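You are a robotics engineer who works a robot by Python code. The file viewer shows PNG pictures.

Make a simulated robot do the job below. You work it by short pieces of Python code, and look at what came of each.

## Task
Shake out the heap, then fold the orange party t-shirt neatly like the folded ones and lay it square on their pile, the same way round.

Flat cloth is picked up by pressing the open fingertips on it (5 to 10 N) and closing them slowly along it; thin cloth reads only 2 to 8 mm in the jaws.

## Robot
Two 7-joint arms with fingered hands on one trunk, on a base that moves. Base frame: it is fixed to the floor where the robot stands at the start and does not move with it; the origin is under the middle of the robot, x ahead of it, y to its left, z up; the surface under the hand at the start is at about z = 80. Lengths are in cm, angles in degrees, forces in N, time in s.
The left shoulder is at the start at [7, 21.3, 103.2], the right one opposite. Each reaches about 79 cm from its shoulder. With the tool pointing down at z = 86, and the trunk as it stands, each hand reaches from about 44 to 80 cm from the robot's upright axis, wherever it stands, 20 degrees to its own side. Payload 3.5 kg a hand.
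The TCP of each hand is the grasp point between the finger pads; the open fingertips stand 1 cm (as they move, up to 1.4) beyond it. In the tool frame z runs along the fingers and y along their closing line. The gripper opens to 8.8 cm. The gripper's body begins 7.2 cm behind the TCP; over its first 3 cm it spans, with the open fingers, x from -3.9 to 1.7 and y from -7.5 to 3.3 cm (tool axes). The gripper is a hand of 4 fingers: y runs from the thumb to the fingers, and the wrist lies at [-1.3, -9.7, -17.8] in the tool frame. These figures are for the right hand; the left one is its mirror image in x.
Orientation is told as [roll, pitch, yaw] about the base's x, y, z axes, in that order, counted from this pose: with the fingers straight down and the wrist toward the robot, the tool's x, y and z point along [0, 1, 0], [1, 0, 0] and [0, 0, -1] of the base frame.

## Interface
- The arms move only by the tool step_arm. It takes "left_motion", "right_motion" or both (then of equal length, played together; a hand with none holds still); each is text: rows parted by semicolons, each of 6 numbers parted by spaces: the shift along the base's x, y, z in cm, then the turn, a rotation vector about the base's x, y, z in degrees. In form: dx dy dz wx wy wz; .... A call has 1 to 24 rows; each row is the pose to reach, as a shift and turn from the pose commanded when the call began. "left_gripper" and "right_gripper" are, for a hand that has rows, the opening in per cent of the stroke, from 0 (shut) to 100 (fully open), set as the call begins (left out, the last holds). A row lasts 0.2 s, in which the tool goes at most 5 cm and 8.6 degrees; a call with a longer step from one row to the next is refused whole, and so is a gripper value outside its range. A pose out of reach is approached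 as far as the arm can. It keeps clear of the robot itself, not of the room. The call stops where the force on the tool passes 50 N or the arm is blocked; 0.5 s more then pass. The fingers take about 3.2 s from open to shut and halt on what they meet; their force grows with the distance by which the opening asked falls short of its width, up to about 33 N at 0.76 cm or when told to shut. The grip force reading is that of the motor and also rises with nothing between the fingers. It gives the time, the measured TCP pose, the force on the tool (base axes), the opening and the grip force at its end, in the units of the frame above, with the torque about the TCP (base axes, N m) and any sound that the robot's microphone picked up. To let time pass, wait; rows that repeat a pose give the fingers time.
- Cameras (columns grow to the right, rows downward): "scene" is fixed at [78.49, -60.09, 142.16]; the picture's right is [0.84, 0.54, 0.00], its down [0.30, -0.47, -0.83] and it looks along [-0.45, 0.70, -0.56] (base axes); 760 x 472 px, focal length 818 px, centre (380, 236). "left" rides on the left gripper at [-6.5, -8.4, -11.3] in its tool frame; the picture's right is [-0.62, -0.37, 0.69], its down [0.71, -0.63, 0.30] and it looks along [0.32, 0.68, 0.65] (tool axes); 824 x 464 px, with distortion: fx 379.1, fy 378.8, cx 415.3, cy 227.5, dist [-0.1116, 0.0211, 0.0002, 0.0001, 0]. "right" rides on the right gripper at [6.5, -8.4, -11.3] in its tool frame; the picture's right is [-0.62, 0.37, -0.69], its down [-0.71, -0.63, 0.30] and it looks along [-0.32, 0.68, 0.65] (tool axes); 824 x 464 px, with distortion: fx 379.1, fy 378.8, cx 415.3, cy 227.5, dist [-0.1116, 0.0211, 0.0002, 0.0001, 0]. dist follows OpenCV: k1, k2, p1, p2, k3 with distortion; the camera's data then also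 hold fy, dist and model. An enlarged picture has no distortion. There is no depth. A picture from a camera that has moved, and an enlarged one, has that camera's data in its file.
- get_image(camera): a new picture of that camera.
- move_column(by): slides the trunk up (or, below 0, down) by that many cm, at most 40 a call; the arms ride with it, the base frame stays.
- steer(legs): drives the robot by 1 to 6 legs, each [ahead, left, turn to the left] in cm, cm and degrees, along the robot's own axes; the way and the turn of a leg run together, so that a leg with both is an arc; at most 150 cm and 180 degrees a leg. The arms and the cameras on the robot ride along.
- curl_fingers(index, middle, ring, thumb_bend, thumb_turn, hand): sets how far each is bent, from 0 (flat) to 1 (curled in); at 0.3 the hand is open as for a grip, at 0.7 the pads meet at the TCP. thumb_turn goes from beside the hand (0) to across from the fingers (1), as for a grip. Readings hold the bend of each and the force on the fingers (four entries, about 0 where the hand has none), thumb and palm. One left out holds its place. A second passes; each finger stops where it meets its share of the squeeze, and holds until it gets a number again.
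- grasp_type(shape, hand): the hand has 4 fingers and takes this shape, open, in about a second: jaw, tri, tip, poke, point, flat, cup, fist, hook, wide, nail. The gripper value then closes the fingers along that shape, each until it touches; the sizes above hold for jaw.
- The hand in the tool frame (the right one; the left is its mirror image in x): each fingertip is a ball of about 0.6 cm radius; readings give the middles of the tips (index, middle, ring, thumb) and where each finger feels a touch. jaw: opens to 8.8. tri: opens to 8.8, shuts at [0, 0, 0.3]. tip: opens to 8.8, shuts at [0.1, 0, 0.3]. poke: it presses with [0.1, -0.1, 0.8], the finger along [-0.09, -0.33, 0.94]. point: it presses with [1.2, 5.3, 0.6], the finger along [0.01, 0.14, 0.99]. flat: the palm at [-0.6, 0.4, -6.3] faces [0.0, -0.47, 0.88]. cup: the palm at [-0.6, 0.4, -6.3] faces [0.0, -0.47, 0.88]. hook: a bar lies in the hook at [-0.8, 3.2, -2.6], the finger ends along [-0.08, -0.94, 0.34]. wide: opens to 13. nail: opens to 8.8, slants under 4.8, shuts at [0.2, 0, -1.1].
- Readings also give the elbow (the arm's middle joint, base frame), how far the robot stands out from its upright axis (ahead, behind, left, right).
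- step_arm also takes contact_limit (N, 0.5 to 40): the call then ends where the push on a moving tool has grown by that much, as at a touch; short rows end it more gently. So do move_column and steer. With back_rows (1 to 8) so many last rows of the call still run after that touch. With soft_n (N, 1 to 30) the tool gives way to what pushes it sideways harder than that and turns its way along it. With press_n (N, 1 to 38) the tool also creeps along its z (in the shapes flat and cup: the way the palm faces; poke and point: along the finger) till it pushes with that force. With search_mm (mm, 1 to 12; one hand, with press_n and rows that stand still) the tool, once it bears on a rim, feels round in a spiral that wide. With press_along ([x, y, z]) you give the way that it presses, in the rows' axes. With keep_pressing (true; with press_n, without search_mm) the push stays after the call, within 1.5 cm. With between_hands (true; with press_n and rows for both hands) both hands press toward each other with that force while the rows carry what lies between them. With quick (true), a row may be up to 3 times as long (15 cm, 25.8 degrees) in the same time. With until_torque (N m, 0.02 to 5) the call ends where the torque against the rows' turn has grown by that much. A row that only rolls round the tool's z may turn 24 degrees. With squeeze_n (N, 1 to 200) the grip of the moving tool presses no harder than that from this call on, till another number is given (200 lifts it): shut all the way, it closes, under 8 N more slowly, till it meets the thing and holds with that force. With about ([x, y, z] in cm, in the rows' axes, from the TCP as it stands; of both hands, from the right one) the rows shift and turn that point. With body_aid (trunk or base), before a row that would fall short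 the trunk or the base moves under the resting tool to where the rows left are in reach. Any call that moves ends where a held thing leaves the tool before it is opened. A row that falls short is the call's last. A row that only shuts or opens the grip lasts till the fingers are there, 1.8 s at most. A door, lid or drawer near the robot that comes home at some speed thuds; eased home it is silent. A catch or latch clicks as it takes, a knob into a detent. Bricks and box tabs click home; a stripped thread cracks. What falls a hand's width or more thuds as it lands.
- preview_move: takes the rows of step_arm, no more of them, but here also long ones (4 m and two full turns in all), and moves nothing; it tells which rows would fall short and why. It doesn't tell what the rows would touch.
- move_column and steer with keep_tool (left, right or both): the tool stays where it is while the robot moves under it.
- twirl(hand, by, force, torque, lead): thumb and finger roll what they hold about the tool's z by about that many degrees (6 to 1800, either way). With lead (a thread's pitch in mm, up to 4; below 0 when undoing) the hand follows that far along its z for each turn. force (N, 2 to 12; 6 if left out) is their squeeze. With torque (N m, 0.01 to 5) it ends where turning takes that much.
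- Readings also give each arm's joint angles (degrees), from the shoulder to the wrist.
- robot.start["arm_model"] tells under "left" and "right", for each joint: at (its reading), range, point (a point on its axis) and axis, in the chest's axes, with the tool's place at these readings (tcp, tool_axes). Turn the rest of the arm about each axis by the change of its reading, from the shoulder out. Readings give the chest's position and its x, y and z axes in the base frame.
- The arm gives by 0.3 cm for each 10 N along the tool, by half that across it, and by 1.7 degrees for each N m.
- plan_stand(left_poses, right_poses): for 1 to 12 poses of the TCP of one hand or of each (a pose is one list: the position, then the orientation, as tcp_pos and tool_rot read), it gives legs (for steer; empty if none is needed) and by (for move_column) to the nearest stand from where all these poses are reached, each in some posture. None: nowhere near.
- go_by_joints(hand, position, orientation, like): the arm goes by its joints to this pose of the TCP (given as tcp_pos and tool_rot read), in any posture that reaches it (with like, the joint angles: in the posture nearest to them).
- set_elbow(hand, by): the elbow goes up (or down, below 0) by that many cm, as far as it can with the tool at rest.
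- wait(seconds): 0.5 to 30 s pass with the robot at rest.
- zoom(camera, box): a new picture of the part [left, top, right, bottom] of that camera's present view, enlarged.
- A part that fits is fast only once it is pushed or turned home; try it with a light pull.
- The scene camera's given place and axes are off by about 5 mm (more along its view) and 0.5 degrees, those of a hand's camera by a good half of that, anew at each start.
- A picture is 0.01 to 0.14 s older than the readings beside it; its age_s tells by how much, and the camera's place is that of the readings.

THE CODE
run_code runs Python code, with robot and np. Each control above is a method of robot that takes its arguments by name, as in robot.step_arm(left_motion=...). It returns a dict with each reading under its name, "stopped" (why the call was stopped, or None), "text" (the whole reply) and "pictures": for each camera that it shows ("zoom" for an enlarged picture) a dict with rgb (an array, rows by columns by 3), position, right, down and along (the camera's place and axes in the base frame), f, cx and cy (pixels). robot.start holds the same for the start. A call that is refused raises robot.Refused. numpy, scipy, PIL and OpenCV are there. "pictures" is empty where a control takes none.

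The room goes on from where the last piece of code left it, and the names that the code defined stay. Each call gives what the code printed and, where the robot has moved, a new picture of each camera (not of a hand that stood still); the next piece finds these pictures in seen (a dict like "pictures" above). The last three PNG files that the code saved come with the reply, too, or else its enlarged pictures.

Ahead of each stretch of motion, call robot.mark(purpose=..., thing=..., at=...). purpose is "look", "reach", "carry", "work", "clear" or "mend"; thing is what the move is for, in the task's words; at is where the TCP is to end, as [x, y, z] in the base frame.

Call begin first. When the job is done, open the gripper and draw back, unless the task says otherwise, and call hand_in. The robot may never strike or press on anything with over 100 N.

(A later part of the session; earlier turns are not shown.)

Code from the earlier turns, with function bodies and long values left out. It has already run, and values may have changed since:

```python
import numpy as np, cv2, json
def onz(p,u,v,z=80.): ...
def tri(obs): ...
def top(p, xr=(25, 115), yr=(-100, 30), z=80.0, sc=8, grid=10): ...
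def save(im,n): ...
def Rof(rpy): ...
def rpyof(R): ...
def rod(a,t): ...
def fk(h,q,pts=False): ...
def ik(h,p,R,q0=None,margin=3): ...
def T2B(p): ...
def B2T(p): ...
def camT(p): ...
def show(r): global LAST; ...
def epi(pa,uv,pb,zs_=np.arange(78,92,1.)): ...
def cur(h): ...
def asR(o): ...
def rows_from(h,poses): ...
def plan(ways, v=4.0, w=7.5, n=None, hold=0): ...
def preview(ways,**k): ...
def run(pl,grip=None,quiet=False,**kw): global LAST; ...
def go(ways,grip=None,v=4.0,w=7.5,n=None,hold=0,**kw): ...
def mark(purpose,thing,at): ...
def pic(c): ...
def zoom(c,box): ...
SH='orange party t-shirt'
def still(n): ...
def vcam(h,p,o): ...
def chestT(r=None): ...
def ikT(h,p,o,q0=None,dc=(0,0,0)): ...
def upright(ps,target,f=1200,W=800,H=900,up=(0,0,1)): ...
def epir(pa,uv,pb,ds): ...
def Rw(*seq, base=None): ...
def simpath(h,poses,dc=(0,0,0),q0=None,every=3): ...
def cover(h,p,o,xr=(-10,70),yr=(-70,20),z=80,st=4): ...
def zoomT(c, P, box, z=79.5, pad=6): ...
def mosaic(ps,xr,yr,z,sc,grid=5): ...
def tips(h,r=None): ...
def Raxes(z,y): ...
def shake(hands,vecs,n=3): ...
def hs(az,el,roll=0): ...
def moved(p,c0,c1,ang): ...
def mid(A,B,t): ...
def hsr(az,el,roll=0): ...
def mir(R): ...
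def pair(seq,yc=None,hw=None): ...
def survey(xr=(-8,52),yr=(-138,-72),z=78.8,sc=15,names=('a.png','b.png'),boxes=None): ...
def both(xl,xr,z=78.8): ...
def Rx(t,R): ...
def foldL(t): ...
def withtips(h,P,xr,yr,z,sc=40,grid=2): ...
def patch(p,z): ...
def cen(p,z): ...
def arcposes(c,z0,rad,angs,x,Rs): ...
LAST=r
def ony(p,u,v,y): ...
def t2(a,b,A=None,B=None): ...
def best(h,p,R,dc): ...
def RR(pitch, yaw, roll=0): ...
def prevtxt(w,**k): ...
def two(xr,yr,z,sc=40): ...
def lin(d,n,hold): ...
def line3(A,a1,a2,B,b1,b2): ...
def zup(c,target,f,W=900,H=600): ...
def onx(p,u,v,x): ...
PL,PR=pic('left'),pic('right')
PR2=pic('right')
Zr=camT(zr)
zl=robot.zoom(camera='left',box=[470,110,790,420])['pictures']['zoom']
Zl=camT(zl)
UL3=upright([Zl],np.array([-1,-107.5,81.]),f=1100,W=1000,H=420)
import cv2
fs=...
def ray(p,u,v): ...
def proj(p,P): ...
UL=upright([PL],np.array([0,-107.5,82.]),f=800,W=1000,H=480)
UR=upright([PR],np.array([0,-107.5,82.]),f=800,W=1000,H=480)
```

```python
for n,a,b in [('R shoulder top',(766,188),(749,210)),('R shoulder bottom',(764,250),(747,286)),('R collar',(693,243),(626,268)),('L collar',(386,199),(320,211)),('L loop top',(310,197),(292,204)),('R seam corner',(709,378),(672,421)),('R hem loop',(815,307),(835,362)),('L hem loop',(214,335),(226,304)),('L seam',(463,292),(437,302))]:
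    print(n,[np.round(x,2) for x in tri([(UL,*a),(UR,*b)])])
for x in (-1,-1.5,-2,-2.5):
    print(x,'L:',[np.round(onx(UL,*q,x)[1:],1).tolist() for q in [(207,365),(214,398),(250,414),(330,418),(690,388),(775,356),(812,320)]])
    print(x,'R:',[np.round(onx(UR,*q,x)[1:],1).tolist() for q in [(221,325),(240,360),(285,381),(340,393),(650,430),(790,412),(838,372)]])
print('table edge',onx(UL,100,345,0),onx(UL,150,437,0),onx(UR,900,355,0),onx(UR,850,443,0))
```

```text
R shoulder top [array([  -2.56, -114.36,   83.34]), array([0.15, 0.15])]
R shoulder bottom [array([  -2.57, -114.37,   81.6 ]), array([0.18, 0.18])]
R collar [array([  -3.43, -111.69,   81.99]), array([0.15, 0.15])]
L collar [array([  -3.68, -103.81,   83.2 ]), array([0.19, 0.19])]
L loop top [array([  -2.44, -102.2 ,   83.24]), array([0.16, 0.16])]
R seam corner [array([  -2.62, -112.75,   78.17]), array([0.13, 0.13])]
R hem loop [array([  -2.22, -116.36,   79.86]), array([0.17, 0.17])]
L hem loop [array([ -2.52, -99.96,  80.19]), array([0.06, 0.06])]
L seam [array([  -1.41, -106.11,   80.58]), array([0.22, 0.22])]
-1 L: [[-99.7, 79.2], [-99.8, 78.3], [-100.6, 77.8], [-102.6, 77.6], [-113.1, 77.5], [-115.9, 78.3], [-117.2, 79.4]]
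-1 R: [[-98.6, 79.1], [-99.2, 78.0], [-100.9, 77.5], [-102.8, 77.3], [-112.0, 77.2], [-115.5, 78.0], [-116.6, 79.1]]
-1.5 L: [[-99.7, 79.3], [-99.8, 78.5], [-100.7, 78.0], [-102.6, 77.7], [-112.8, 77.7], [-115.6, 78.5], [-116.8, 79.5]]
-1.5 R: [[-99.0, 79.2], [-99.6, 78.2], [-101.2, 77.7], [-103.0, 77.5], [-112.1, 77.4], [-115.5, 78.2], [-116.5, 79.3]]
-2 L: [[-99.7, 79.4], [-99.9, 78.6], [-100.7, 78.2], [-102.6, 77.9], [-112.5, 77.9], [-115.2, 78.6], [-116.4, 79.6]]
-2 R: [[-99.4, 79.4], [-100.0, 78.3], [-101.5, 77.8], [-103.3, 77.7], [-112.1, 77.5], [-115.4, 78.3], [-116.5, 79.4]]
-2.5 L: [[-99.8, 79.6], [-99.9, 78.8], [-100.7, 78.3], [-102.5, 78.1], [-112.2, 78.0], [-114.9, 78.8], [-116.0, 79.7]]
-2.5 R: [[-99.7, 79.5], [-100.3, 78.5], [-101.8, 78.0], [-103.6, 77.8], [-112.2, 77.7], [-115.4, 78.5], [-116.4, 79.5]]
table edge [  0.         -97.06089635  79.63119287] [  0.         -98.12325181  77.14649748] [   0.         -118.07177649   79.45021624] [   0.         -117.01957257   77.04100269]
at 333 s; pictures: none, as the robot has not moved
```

```python
R8=RR(-72,19,0); L8=mir(R8)
thR=R8@np.array([0,-4.1,0.45]); thL=L8@np.array([0,-4.1,0.45])
PRt=np.array([-1.6,-118.0,78.2])-thR; PLt=np.array([-1.6,-98.1,77.8])-thL
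print(PRt,PLt)
pl_,Rl=cur('left')
w={'right':[((-1,-120,94),RR(-36,30,0)),((-4,-119,86),RR(-62,21,0)),(PRt+np.array([-1.5,-0.3,0.3]),R8),(PRt,R8)],
   'left':[((-6.2,-99.6,85.7),mir(RR(-62,19,0))),((-5,-98.6,83.8),mir(RR(-68,19,0))),(PLt+np.array([-1.5,0.3,0.3]),L8),(PLt,L8)]}
t=prevtxt(w); print(t)
assert 'every row' in t
mark('reach',SH,PRt)
r=go(w,grip={'left':80,'right':80},v=4.0)
print(np.round(tips('left'),2)); print(np.round(tips('right'),2))
def views(target=(0,-107.7,81.),f=600,W=1000,H=560):
    global PL,PR,UL,UR
    PL,PR=pic('left'),pic('right')
    UL=upright([PL],np.array(target,float),f=f,W=W,H=H); UR=upright([PR],np.array(target,float),f=f,W=W,H=H)
    save(UL['rgb'],'a.png'); save(UR['rgb'],'b.png')
views()
```

```text
[  -0.80671536 -117.72685019   82.23838936] [ -0.80671536 -98.37314981  81.83838936]
12 rows: every row is in reach
t 336.1 stopped None
left T [ -0.8  -98.33  81.8 ] rot [  0.1 -71.6 -19.4] F [2.3, -0.3, 1.5] w 6.96 gf 0.0 ff [0.1, 0.0, 0.1, 0.0, 0.0, 0.1] q [26.1, 36.2, 88.2, 101.1, -71.9, -3.0, -147.7] elb [-31. -70.  87.]
right T [  -0.82 -117.77   82.23] rot [  0.6 -72.   18. ] F [-0.2, 0.2, -0.3] w 7.17 gf 0.0 ff [0.1, 0.0, 0.0, 0.0, 0.0, 0.0] q [21.8, 42.8, 93.2, 104.2, -71.3, -5.6, -145.7] elb [ -32. -145.   89.]
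base T [ -48.34 -106.35] 0.8 chest z 110.32
["left joints allow a turn about the tool's z of: [50.0, -110.0]", "right joints allow a turn about the tool's z of: [110.0, -50.0]"]
[[  0.61 -99.39  85.55]
 [  0.93 -98.01  85.6 ]
 [  1.26 -96.73  85.65]
 [ -1.88 -97.97  77.74]]
[[   0.57 -116.8    85.97]
 [   0.88 -118.18   86.02]
 [   1.11 -119.6    86.02]
 [  -1.75 -118.08   78.16]]
at 336 s; pictures: scene, right, left, a.png, b.png
```

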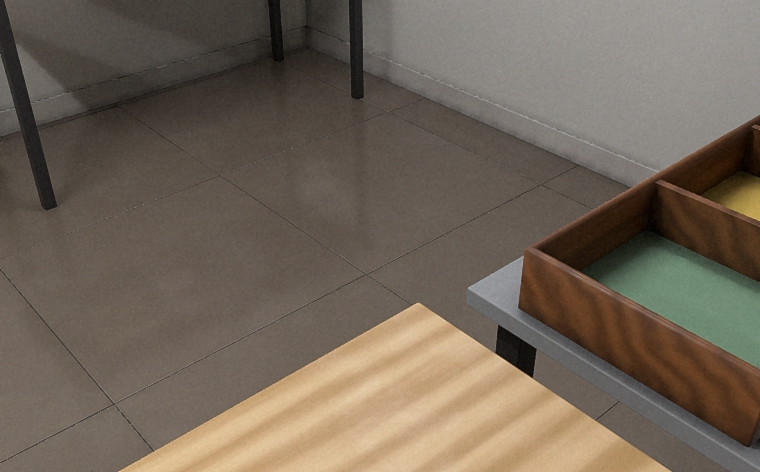

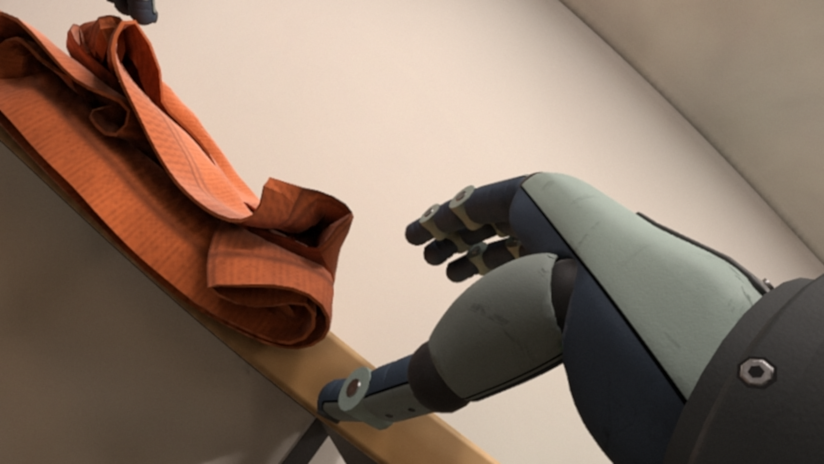

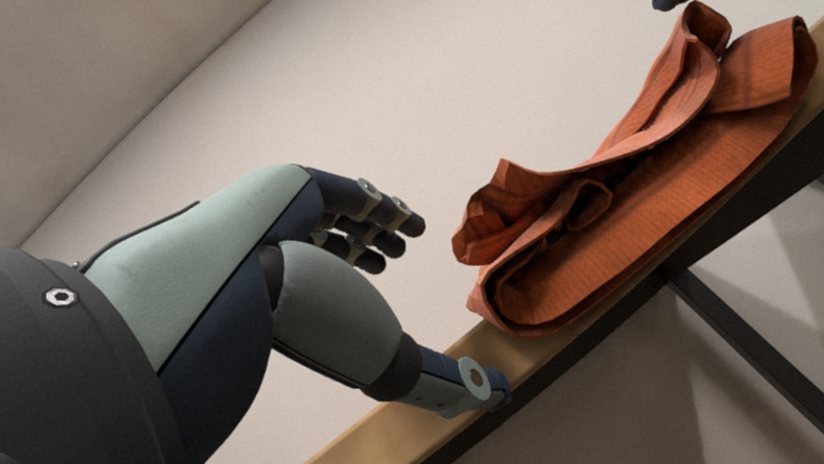

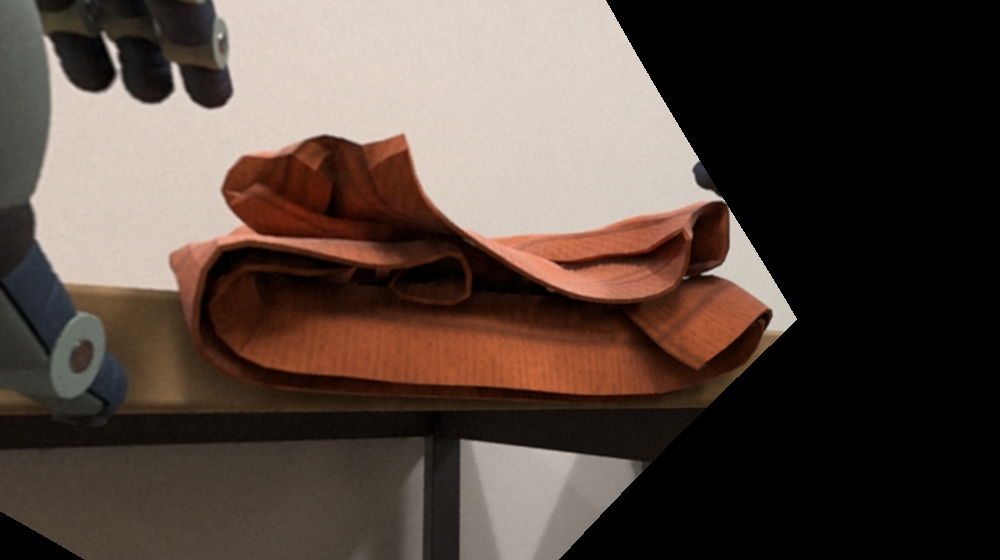

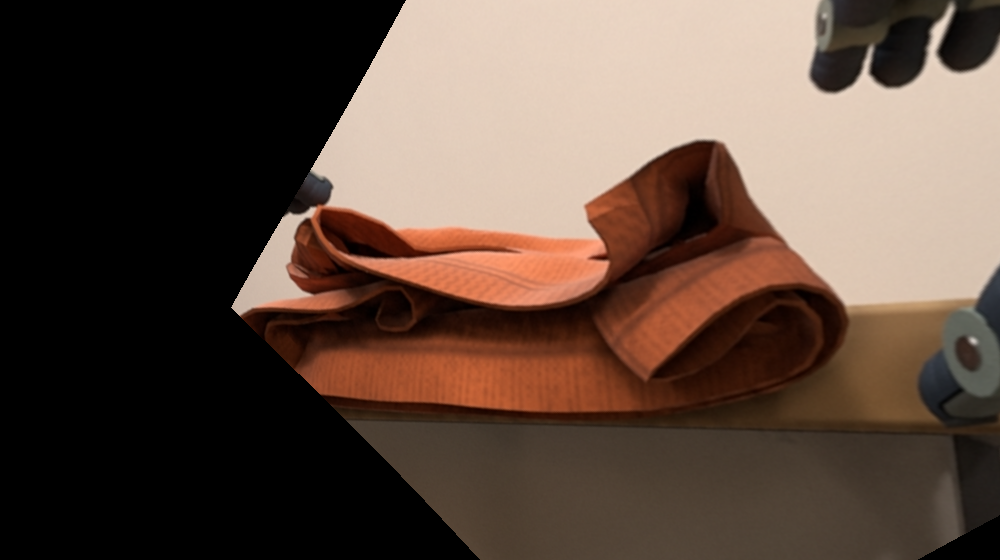

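```python
XB=(T2B(np.array([1.,0,0]))-T2B(np.zeros(3)))
r=go({'left':[(cur('left')[0]+np.array([0.7,0,0.45]),None)],'right':[(cur('right')[0]+np.array([0.6,0,0.3]),None)]},n=2,quiet=True)
r=robot.step_arm(left_motion=still(5),right_motion=still(5),press_n=2.5,press_along=[float(x) for x in XB]); show(r)
print(np.round(tips('left')[3],2),np.round(tips('right')[3],2))
```

```text
["left joints allow a turn about the tool's z of: [50.0, -100.0]", "right joints allow a turn about the tool's z of: [110.0, -50.0]"]
t 338.3 stopped None
left T [  0.3  -98.36  82.31] rot [ -0.8 -71.7 -18.6] F [-2.5, 1.9, 3.0] w 7.17 gf 0.0 ff [0.1, 0.1, 0.0, 0.0, 5.0, 0.0] q [27.6, 35.9, 88.7, 100.2, -70.8, -1.8, -146.4] elb [-30. -70.  88.]
right T [ 1.1000e-01 -1.1771e+02  8.2610e+01] rot [  0.5 -72.   18.1] F [-0.4, 0.5, -0.3] w 7.17 gf 0.1 ff [0.0, 0.0, 0.0, 0.0, 0.0, 0.1] q [23.3, 42.6, 93.6, 103.5, -70.3, -4.4, -144.8] elb [ -31. -145.   89.]
base T [ -48.35 -106.35] 0.8 chest z 110.35
[ -0.73 -98.13  78.14] [  -0.82 -118.02   78.54]
at 338 s; pictures: scene, right, left
```

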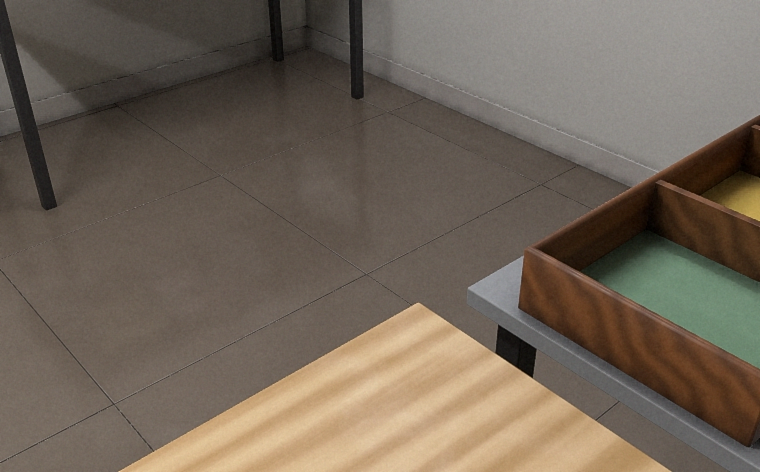

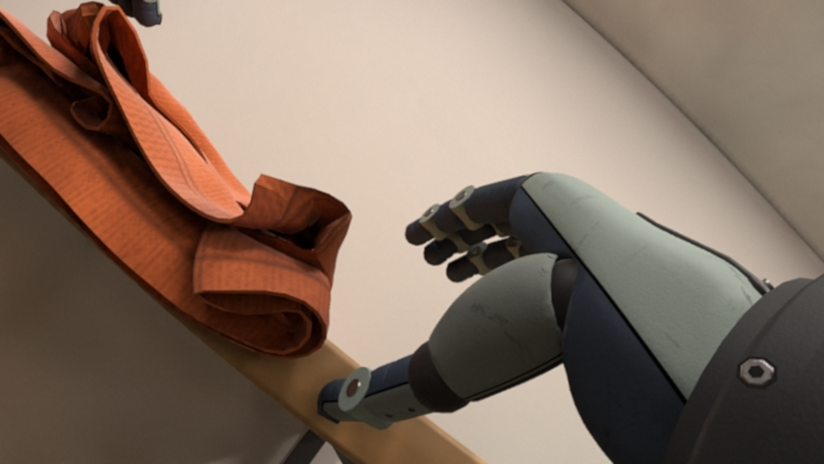

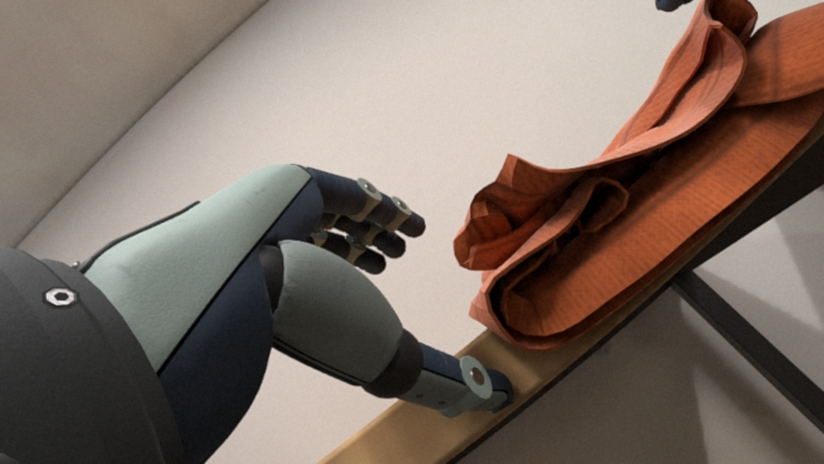

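```python
def tcp_from_thumb(h,P,R,th): return np.array(P,float)-R@np.array(th,float)
thl=np.array([0,-4.2,0.2]); thr=np.array(LAST['right_fingertips'][3]); print(LAST['left_fingertips'][3],thr)
R9=RR(-82,19,0); L9=mir(R9)
seqL=[((-1.0,-99.2,77.6),mir(RR(-80,19,0))),((-0.98,-100.7,77.7),L9),((-0.98,-101.6,78.4),L9),((-0.98,-102.1,79.2),L9)]
seqR=[((-0.9,-117.0,78.0),RR(-80,19,0)),((-0.88,-115.2,77.95),R9),((-0.88,-114.0,78.6),R9),((-0.88,-113.3,79.55),R9)]
w={'left':[(tcp_from_thumb('left',p,R,thl),R) for p,R in seqL],'right':[(tcp_from_thumb('right',p,R,thr),R) for p,R in seqR]}
t=prevtxt(w); print(t)
assert 'every row' in t
mark('reach',SH,w['right'][-1][0])
r=go(w,v=0.9,w=4)
print(np.round(tips('left'),2)); print(np.round(tips('right'),2))
views()
```

```text
[-0.11, -4.29, 0.31] [-0.01 -4.17  0.33]
4 rows: every row is in reach
t 341.3 stopped None
left T [  -0.5  -102.3    83.35] rot [  0.4 -81.6 -19.3] F [-1.4, 0.8, -0.5] w 6.89 gf 0.1 ff [0.1, 0.0, 0.1, 0.0, 3.8, 0.1] q [21.1, 25.4, 95.9, 91.4, -71.5, -14.9, -149.2] elb [-32. -75.  84.]
right T [  -0.68 -113.34   83.73] rot [ -1.1 -81.7  20.2] F [-0.3, 0.6, -0.5] w 7.17 gf 0.1 ff [0.0, 0.0, 0.1, 0.1, 0.0, 0.0] q [17.7, 31.9, 100.3, 96.2, -70.1, -16.6, -148.5] elb [ -32. -141.   85.]
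base T [ -48.34 -106.35] 0.8 chest z 110.34
["left joints allow a turn about the tool's z of: [40.0, -100.0]", "right joints allow a turn about the tool's z of: [130.0, -40.0]"]
[[   0.28 -103.14   87.34]
 [   0.58 -101.76   87.36]
 [   0.9  -100.47   87.39]
 [  -0.98 -102.19   79.18]]
[[ 8.0000e-02 -1.1255e+02  8.7690e+01]
 [ 4.0000e-01 -1.1393e+02  8.7730e+01]
 [ 6.4000e-01 -1.1534e+02  8.7690e+01]
 [-9.3000e-01 -1.1345e+02  7.9560e+01]]
at 341 s; pictures: scene, right, left, a.png, b.png
```

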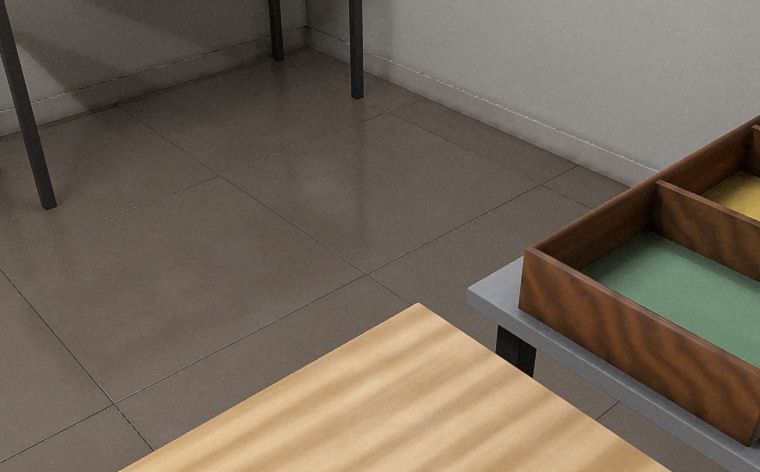

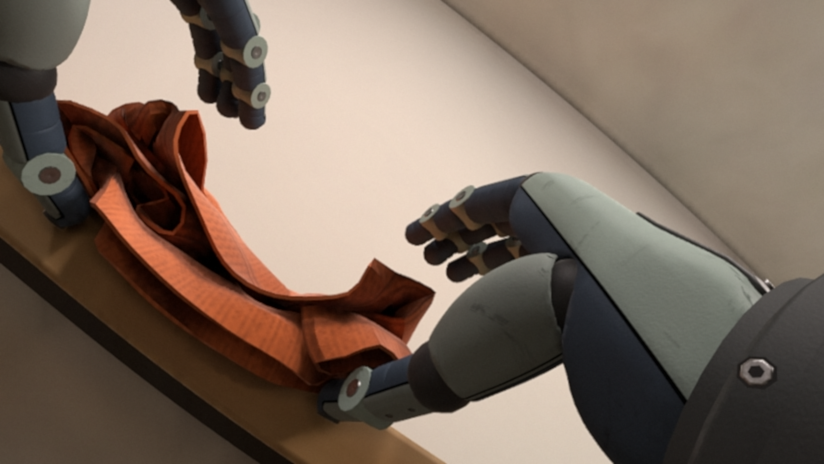

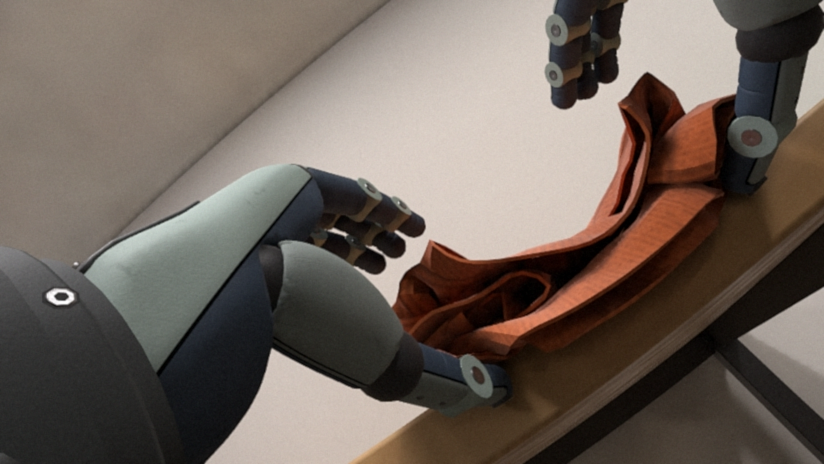

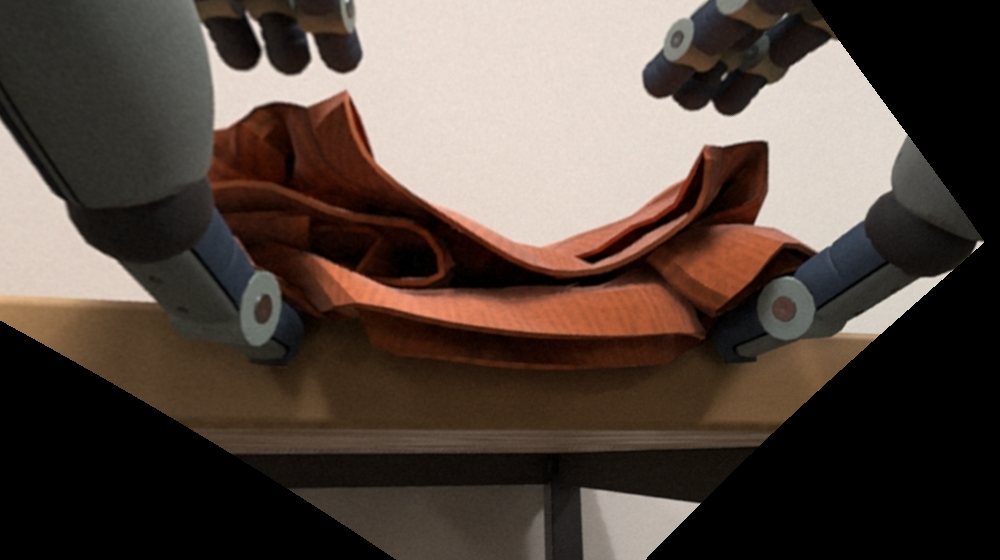

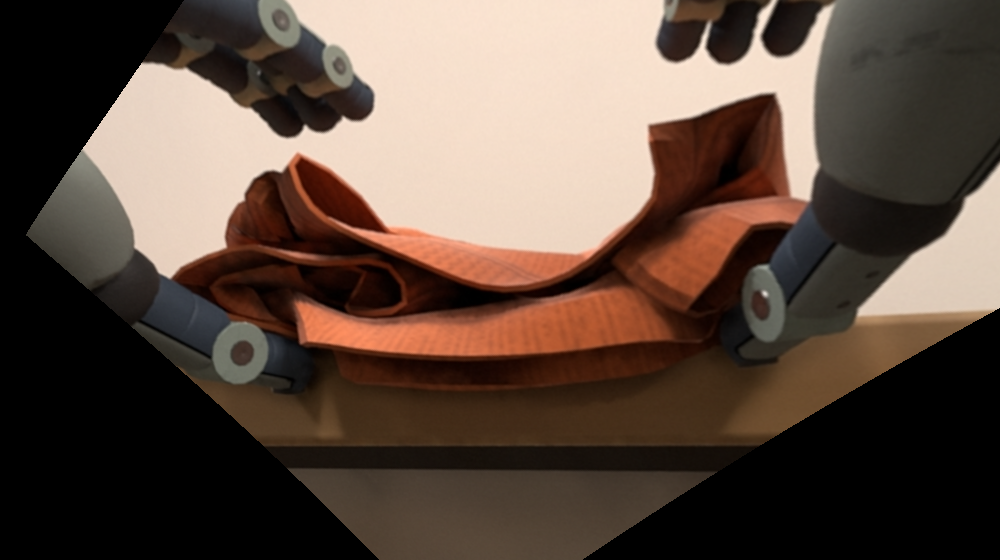

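```python
za=camT(robot.zoom(camera='right',box=[0,80,240,280])['pictures']['zoom'])
zb=camT(robot.zoom(camera='left',box=[590,60,824,260])['pictures']['zoom'])
zc=camT(robot.zoom(camera='left',box=[370,260,610,430])['pictures']['zoom'])
zd=camT(robot.zoom(camera='right',box=[230,270,470,440])['pictures']['zoom'])
def up1(z,t,f): return upright([z],np.array(t,float),f=f,W=640,H=480)
A=up1(za,(-1.3,-102.5,80.5),1500); B=up1(zb,(-1.3,-113.3,80.7),1500); C=up1(zc,(-1.3,-102.8,80.5),1300); D=up1(zd,(-1.3,-113,80.7),1300)
save(np.hstack([C['rgb'],A['rgb']]),'a.png'); save(np.hstack([B['rgb'],D['rgb']]),'b.png')
```

```text
at 341 s; pictures: a.png, b.png
```

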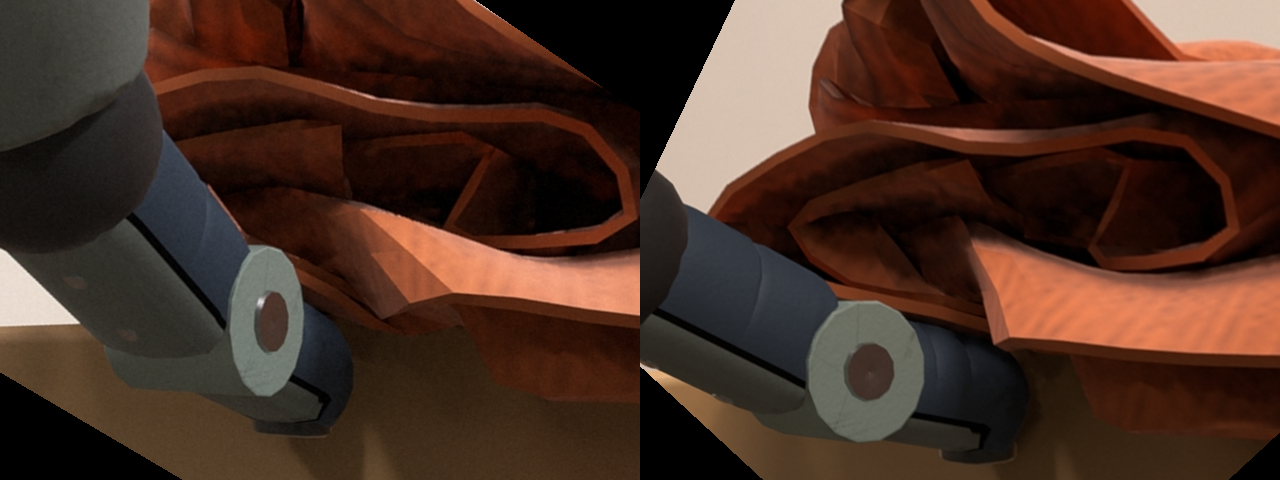

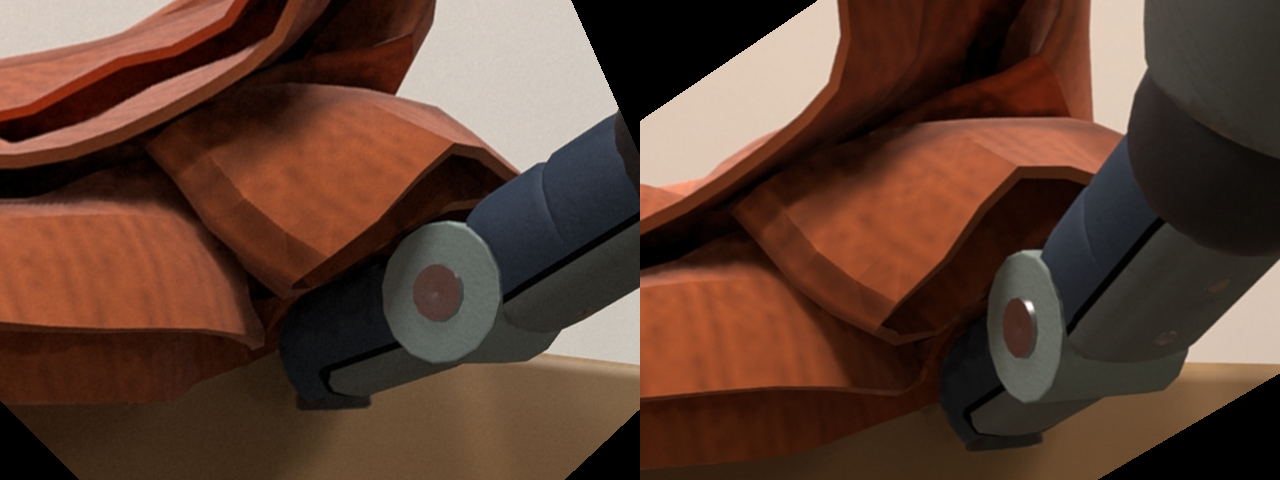

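```python
def cross_line(P1,uv,P2,q1,q2):
    n=np.cross(ray(P2,*q1),ray(P2,*q2)); d=ray(P1,*uv); t=np.dot(P2['position']-P1['position'],n)/np.dot(d,n); return np.round(P1['position']+t*d,2)
for n,P1,a,P2,b in [('L inner kink',C,(450,293),A,(363,345)),('L inner kink2',C,(405,316),A,(363,345)),('L outer droop corner',C,(487,370),A,(453,405)),('L outer start',C,(462,326),A,(430,357)),('L flap inner corner',C,(341,126),A,(328,160)),('L seam bottom',C,(446,232),A,(452,253)),('L disc',C,(268,321),A,(229,370)),
                    ('R flap seam corner',B,(298,289),D,(256,337)),('R inner kink',B,(262,349),D,(284,386)),('R loop top',B,(457,146),D,(378,168)),('R disc',B,(436,292),D,(378,326))]:
    print(n,[np.round(x,2) for x in tri([(P1,*a),(P2,*b)])])
for uv in [(305,282),(335,305),(375,325)]: print('L band',cross_line(C,uv,A,(200,288),(345,325)))
for n,a,b in [('L collar',(346,91),(298,154)),('R collar',(706,146),(650,126)),('R shoulder',(767,142),(776,94)),('L loop top',(283,102),(268,171))]:
    print(n,[np.round(x,2) for x in tri([(UL,*a),(UR,*b)])])
```

```text
L inner kink [array([  -3.29, -104.22,   79.19]), array([0.2, 0.2])]
L inner kink2 [array([  -2.52, -103.77,   79.24]), array([0.13, 0.13])]
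L outer droop corner [array([  -2.17, -104.52,   78.72]), array([0.19, 0.19])]
L outer start [array([  -2.19, -104.29,   79.17]), array([0.17, 0.17])]
L flap inner corner [array([  -2.22, -103.15,   81.25]), array([0.16, 0.16])]
L seam bottom [array([  -1.46, -104.15,   80.31]), array([0.17, 0.17])]
L disc [array([  -3.06, -102.57,   79.07]), array([0.17, 0.17])]
R flap seam corner [array([  -2.53, -112.21,   79.6 ]), array([0.19, 0.19])]
R inner kink [array([  -1.22, -112.62,   79.29]), array([0.15, 0.15])]
R loop top [array([  -3.79, -113.17,   80.89]), array([0.19, 0.19])]
R disc [array([  -3.39, -113.22,   79.55]), array([0.18, 0.18])]
L band [  -3.29 -102.91   79.53]
L band [  -2.65 -103.11   79.47]
L band [  -2.22 -103.45   79.36]
L collar [array([  -3.5 , -103.76,   83.49]), array([0.17, 0.17])]
R collar [array([  -3.68, -111.56,   83.11]), array([0.19, 0.19])]
R shoulder [array([  -2.4 , -114.17,   84.21]), array([0.21, 0.21])]
L loop top [array([  -2.77, -102.49,   83.54]), array([0.16, 0.16])]
at 341 s; pictures: none, as the robot has not moved
```

```python
mark('mend',SH,(-0.8,-113.8,84))
seqR=[((-1.4,-114.2,78.7),R9),((-1.1,-114.3,77.7),R9),((-0.75,-114.2,77.75),R9),((-0.95,-114.1,78.8),R9),((-1.3,-114.0,79.9),R9)]
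seqL=[((-1.15,-102.15,79.25),L9)]*4+[((-1.2,-102.1,79.5),L9)]
def rowsfrom(seq,h,th): return [(tcp_from_thumb(h,p,R,th),R) for p,R in seq]
pl={'left':rowsfrom(seqL,'left',[-0.0,-4.17,0.3]),'right':rowsfrom(seqR,'right',thr)}
pl={h:[x for x in v for _ in range(2)] for h,v in pl.items()}
r=run(pl)
print(np.round(tips('left')[3],2),np.round(tips('right')[3],2))
zb=camT(robot.zoom(camera='left',box=[590,60,824,260])['pictures']['zoom'])
zd=camT(robot.zoom(camera='right',box=[230,270,470,440])['pictures']['zoom'])
B=up1(zb,(-1.3,-113.6,80.7),1500); D=up1(zd,(-1.3,-113.3,80.7),1300)
save(np.hstack([B['rgb'],D['rgb']]),'b.png')
```

```text
t 343.6 stopped None
left T [  -0.8  -102.09   83.65] rot [  0.8 -82.7 -19.7] F [2.1, 0.1, 0.6] w 6.89 gf 0.0 ff [0.0, 0.0, 0.0, 0.0, 0.0, 0.1] q [21.0, 25.7, 95.7, 91.6, -72.4, -15.9, -149.2] elb [-32. -75.  84.]
right T [  -1.06 -113.87   84.04] rot [ -2.4 -82.3  21.5] F [-0.2, 0.6, -0.5] w 7.17 gf 0.1 ff [0.0, 0.0, 0.0, 0.1, 0.1, 0.0] q [18.0, 33.0, 99.2, 97.2, -71.5, -17.0, -148.3] elb [ -32. -141.   86.]
base T [ -48.34 -106.35] 0.8 chest z 110.35
["left joints allow a turn about the tool's z of: [40.0, -110.0]", "right joints allow a turn about the tool's z of: [130.0, -40.0]"]
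[  -1.15 -101.9    79.61] [  -1.27 -113.98   79.86]
at 344 s; pictures: scene, right, left, b.png
```

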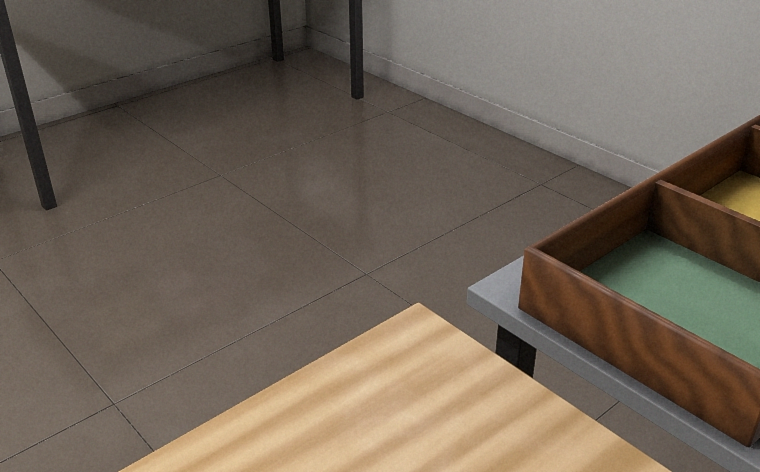

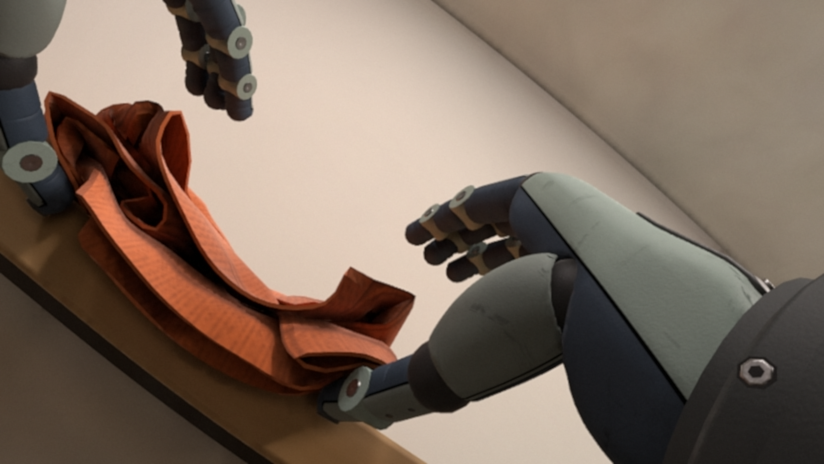

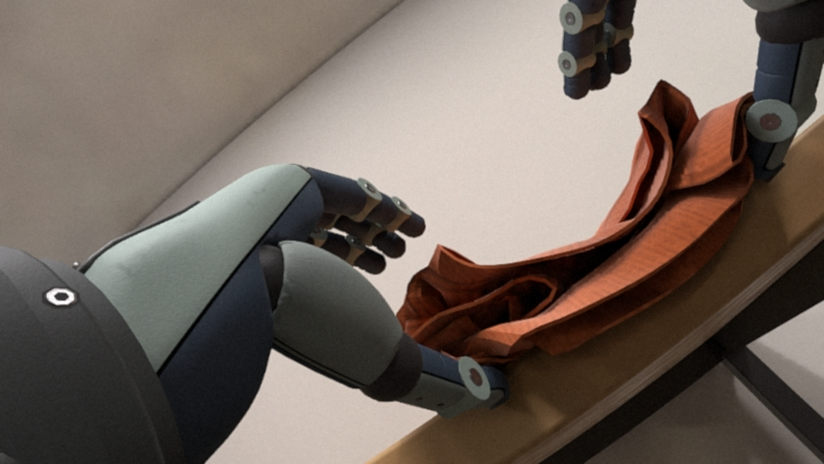

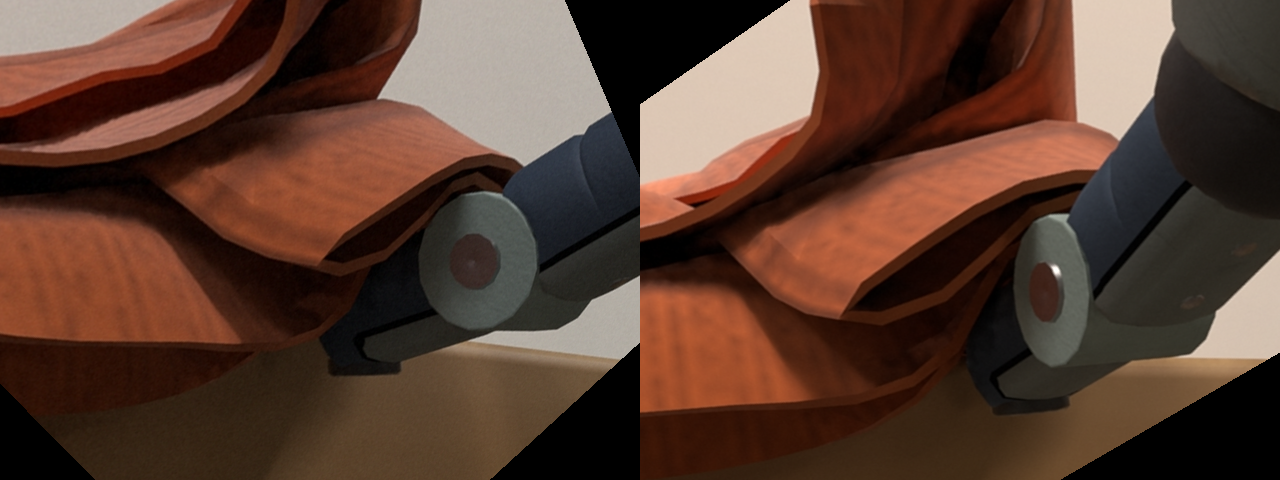

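```python
mark('reach',SH,(-0.7,-114.3,81.6))
def thumb_tool(o): return np.array([0,-(0.62+4.4*o),0.3+0.25*np.sin(np.pi*min(o/0.85,1))])
def closing(h,p0,p1,R0,R1,o0,o1,n,hold=0):
    out=[]
    for i in range(n):
        t=(i+1)/n; R=mid(R0,R1,t); p=np.array(p0)*(1-t)+np.array(p1)*t
        out.append((p-R@thumb_tool(o0+(o1-o0)*t),R))
    return out+[out[-1]]*hold
R10=RR(-76,19,0); L10=mir(R10)
tl,tr=tips('left')[3],tips('right')[3]
pl={'left':closing('left',tl,(-1.0,-102.1,80.15),L9,L10,0.8,0.22,9,1),'right':closing('right',tr,(-0.9,-113.8,80.5),R9,R10,0.8,0.22,9,1)}
r=run(pl,{'left':22,'right':22},squeeze_n=15)
print(np.round(tips('left'),2)); print(np.round(tips('right'),2))
views()
```

```text
t 346.1 stopped None
left T [  -1.12 -102.08   81.82] rot [ -0.4 -76.  -18.5] F [1.9, -0.4, 1.5] w 1.33 gf 0.7 ff [0.0, 0.0, 0.0, 0.0, 0.0, 0.1] q [20.9, 27.8, 94.3, 95.3, -70.1, -9.6, -151.2] elb [-32. -74.  85.]
right T [  -0.89 -113.8    82.18] rot [  1.9 -75.9  17.2] F [-0.2, 0.6, -0.3] w 1.23 gf 1.2 ff [0.0, 0.0, 0.0, 0.0, 0.0, 0.0] q [17.0, 34.3, 99.9, 99.6, -68.0, -11.4, -149.6] elb [ -33. -142.   86.]
base T [ -48.34 -106.35] 0.8 chest z 110.31
["left joints allow a turn about the tool's z of: [40.0, -100.0]", "right joints allow a turn about the tool's z of: [110.0, -40.0]"]
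[[  -0.74 -102.75   82.7 ]
 [  -0.34 -101.29   82.79]
 [  -0.22  -99.94   82.37]
 [  -1.2  -102.05   80.57]]
[[-5.8000e-01 -1.1329e+02  8.2930e+01]
 [-1.5000e-01 -1.1453e+02  8.2880e+01]
 [ 5.0000e-02 -1.1583e+02  8.2500e+01]
 [-1.1100e+00 -1.1379e+02  8.0960e+01]]
at 346 s; pictures: scene, right, left, a.png, b.png
```

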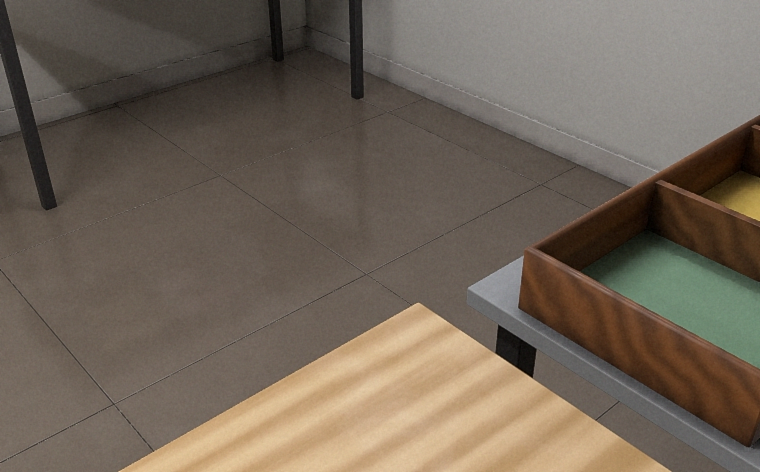

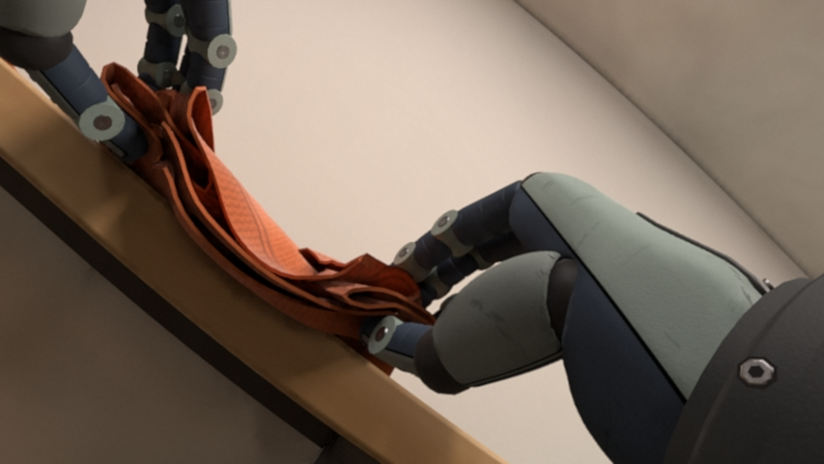

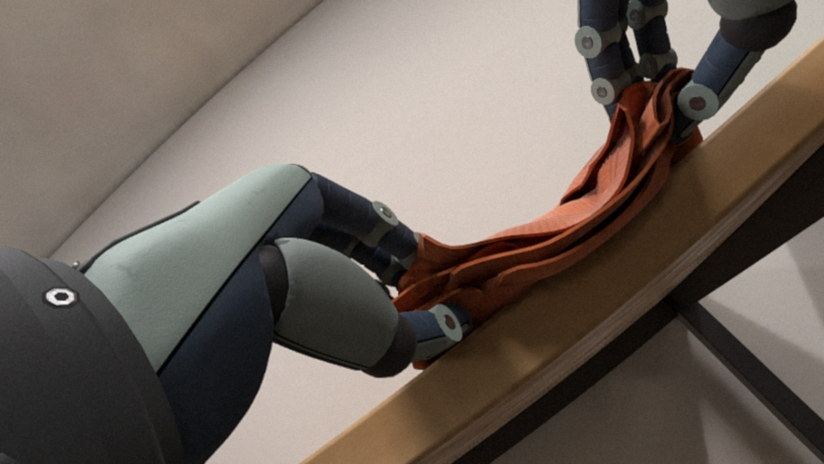

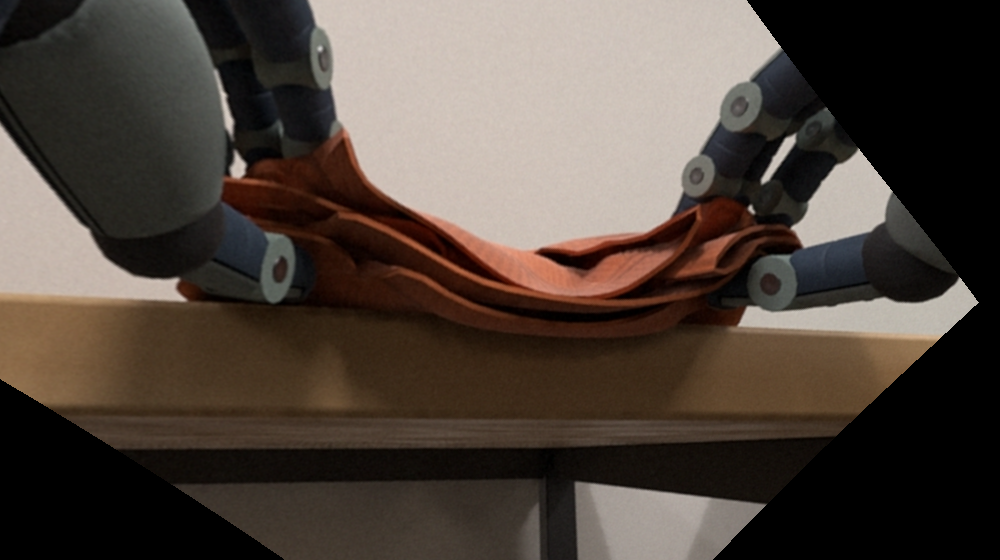

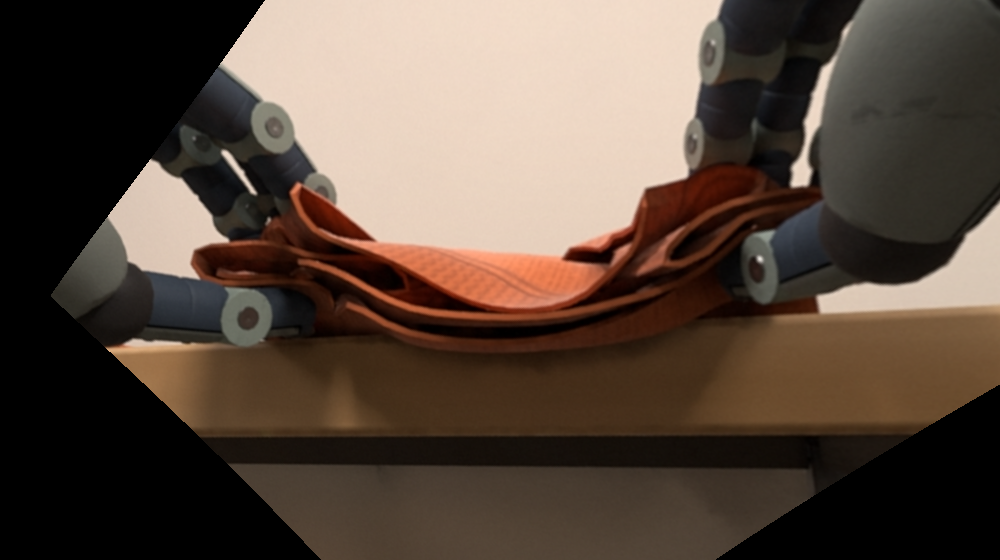

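```python
pl_,_=cur('left'); pr_,_=cur('right')
r=go({'left':[(pl_+np.array([0.1,0.8,-0.1]),L10)],'right':[(pr_+np.array([0.1,-0.6,-0.1]),R10)]},n=3,quiet=True)
r=robot.step_arm(left_motion=still(5),right_motion=still(5),left_gripper=0,right_gripper=0,squeeze_n=15); show(r)
print(r['left_fingertips'],r['right_fingertips'])
views()
```

```text
["left joints allow a turn about the tool's z of: [40.0, -100.0]", "right joints allow a turn about the tool's z of: [120.0, -40.0]"]
t 348.9 stopped None
left T [  -1.01 -101.31   81.79] rot [ -0.4 -76.  -18.6] F [1.8, -1.1, 0.9] w 0.63 gf 15.2 ff [0.1, 0.1, 0.0, 0.0, 0.1, 0.0] q [21.0, 29.0, 94.3, 95.5, -70.2, -9.7, -150.2] elb [-32. -73.  85.]
right T [  -0.81 -114.39   82.06] rot [  0.2 -76.1  18.8] F [-0.2, 0.8, -0.3] w 0.32 gf 14.7 ff [0.1, 0.0, 0.0, 0.0, 0.0, 0.0] q [17.1, 35.1, 99.9, 99.1, -68.2, -12.0, -148.7] elb [ -33. -142.   86.]
base T [ -48.34 -106.35] 0.8 chest z 110.31
[[-0.46, 0.79, 0.25], [0.88, 0.75, 0.3], [2.29, 0.26, 0.0], [-0.15, -0.94, 0.22]] [[0.43, 0.59, 0.35], [-0.91, 0.62, 0.33], [-2.27, 0.06, 0.08], [0.11, -0.98, 0.16]]
at 349 s; pictures: scene, right, left, a.png, b.png
```

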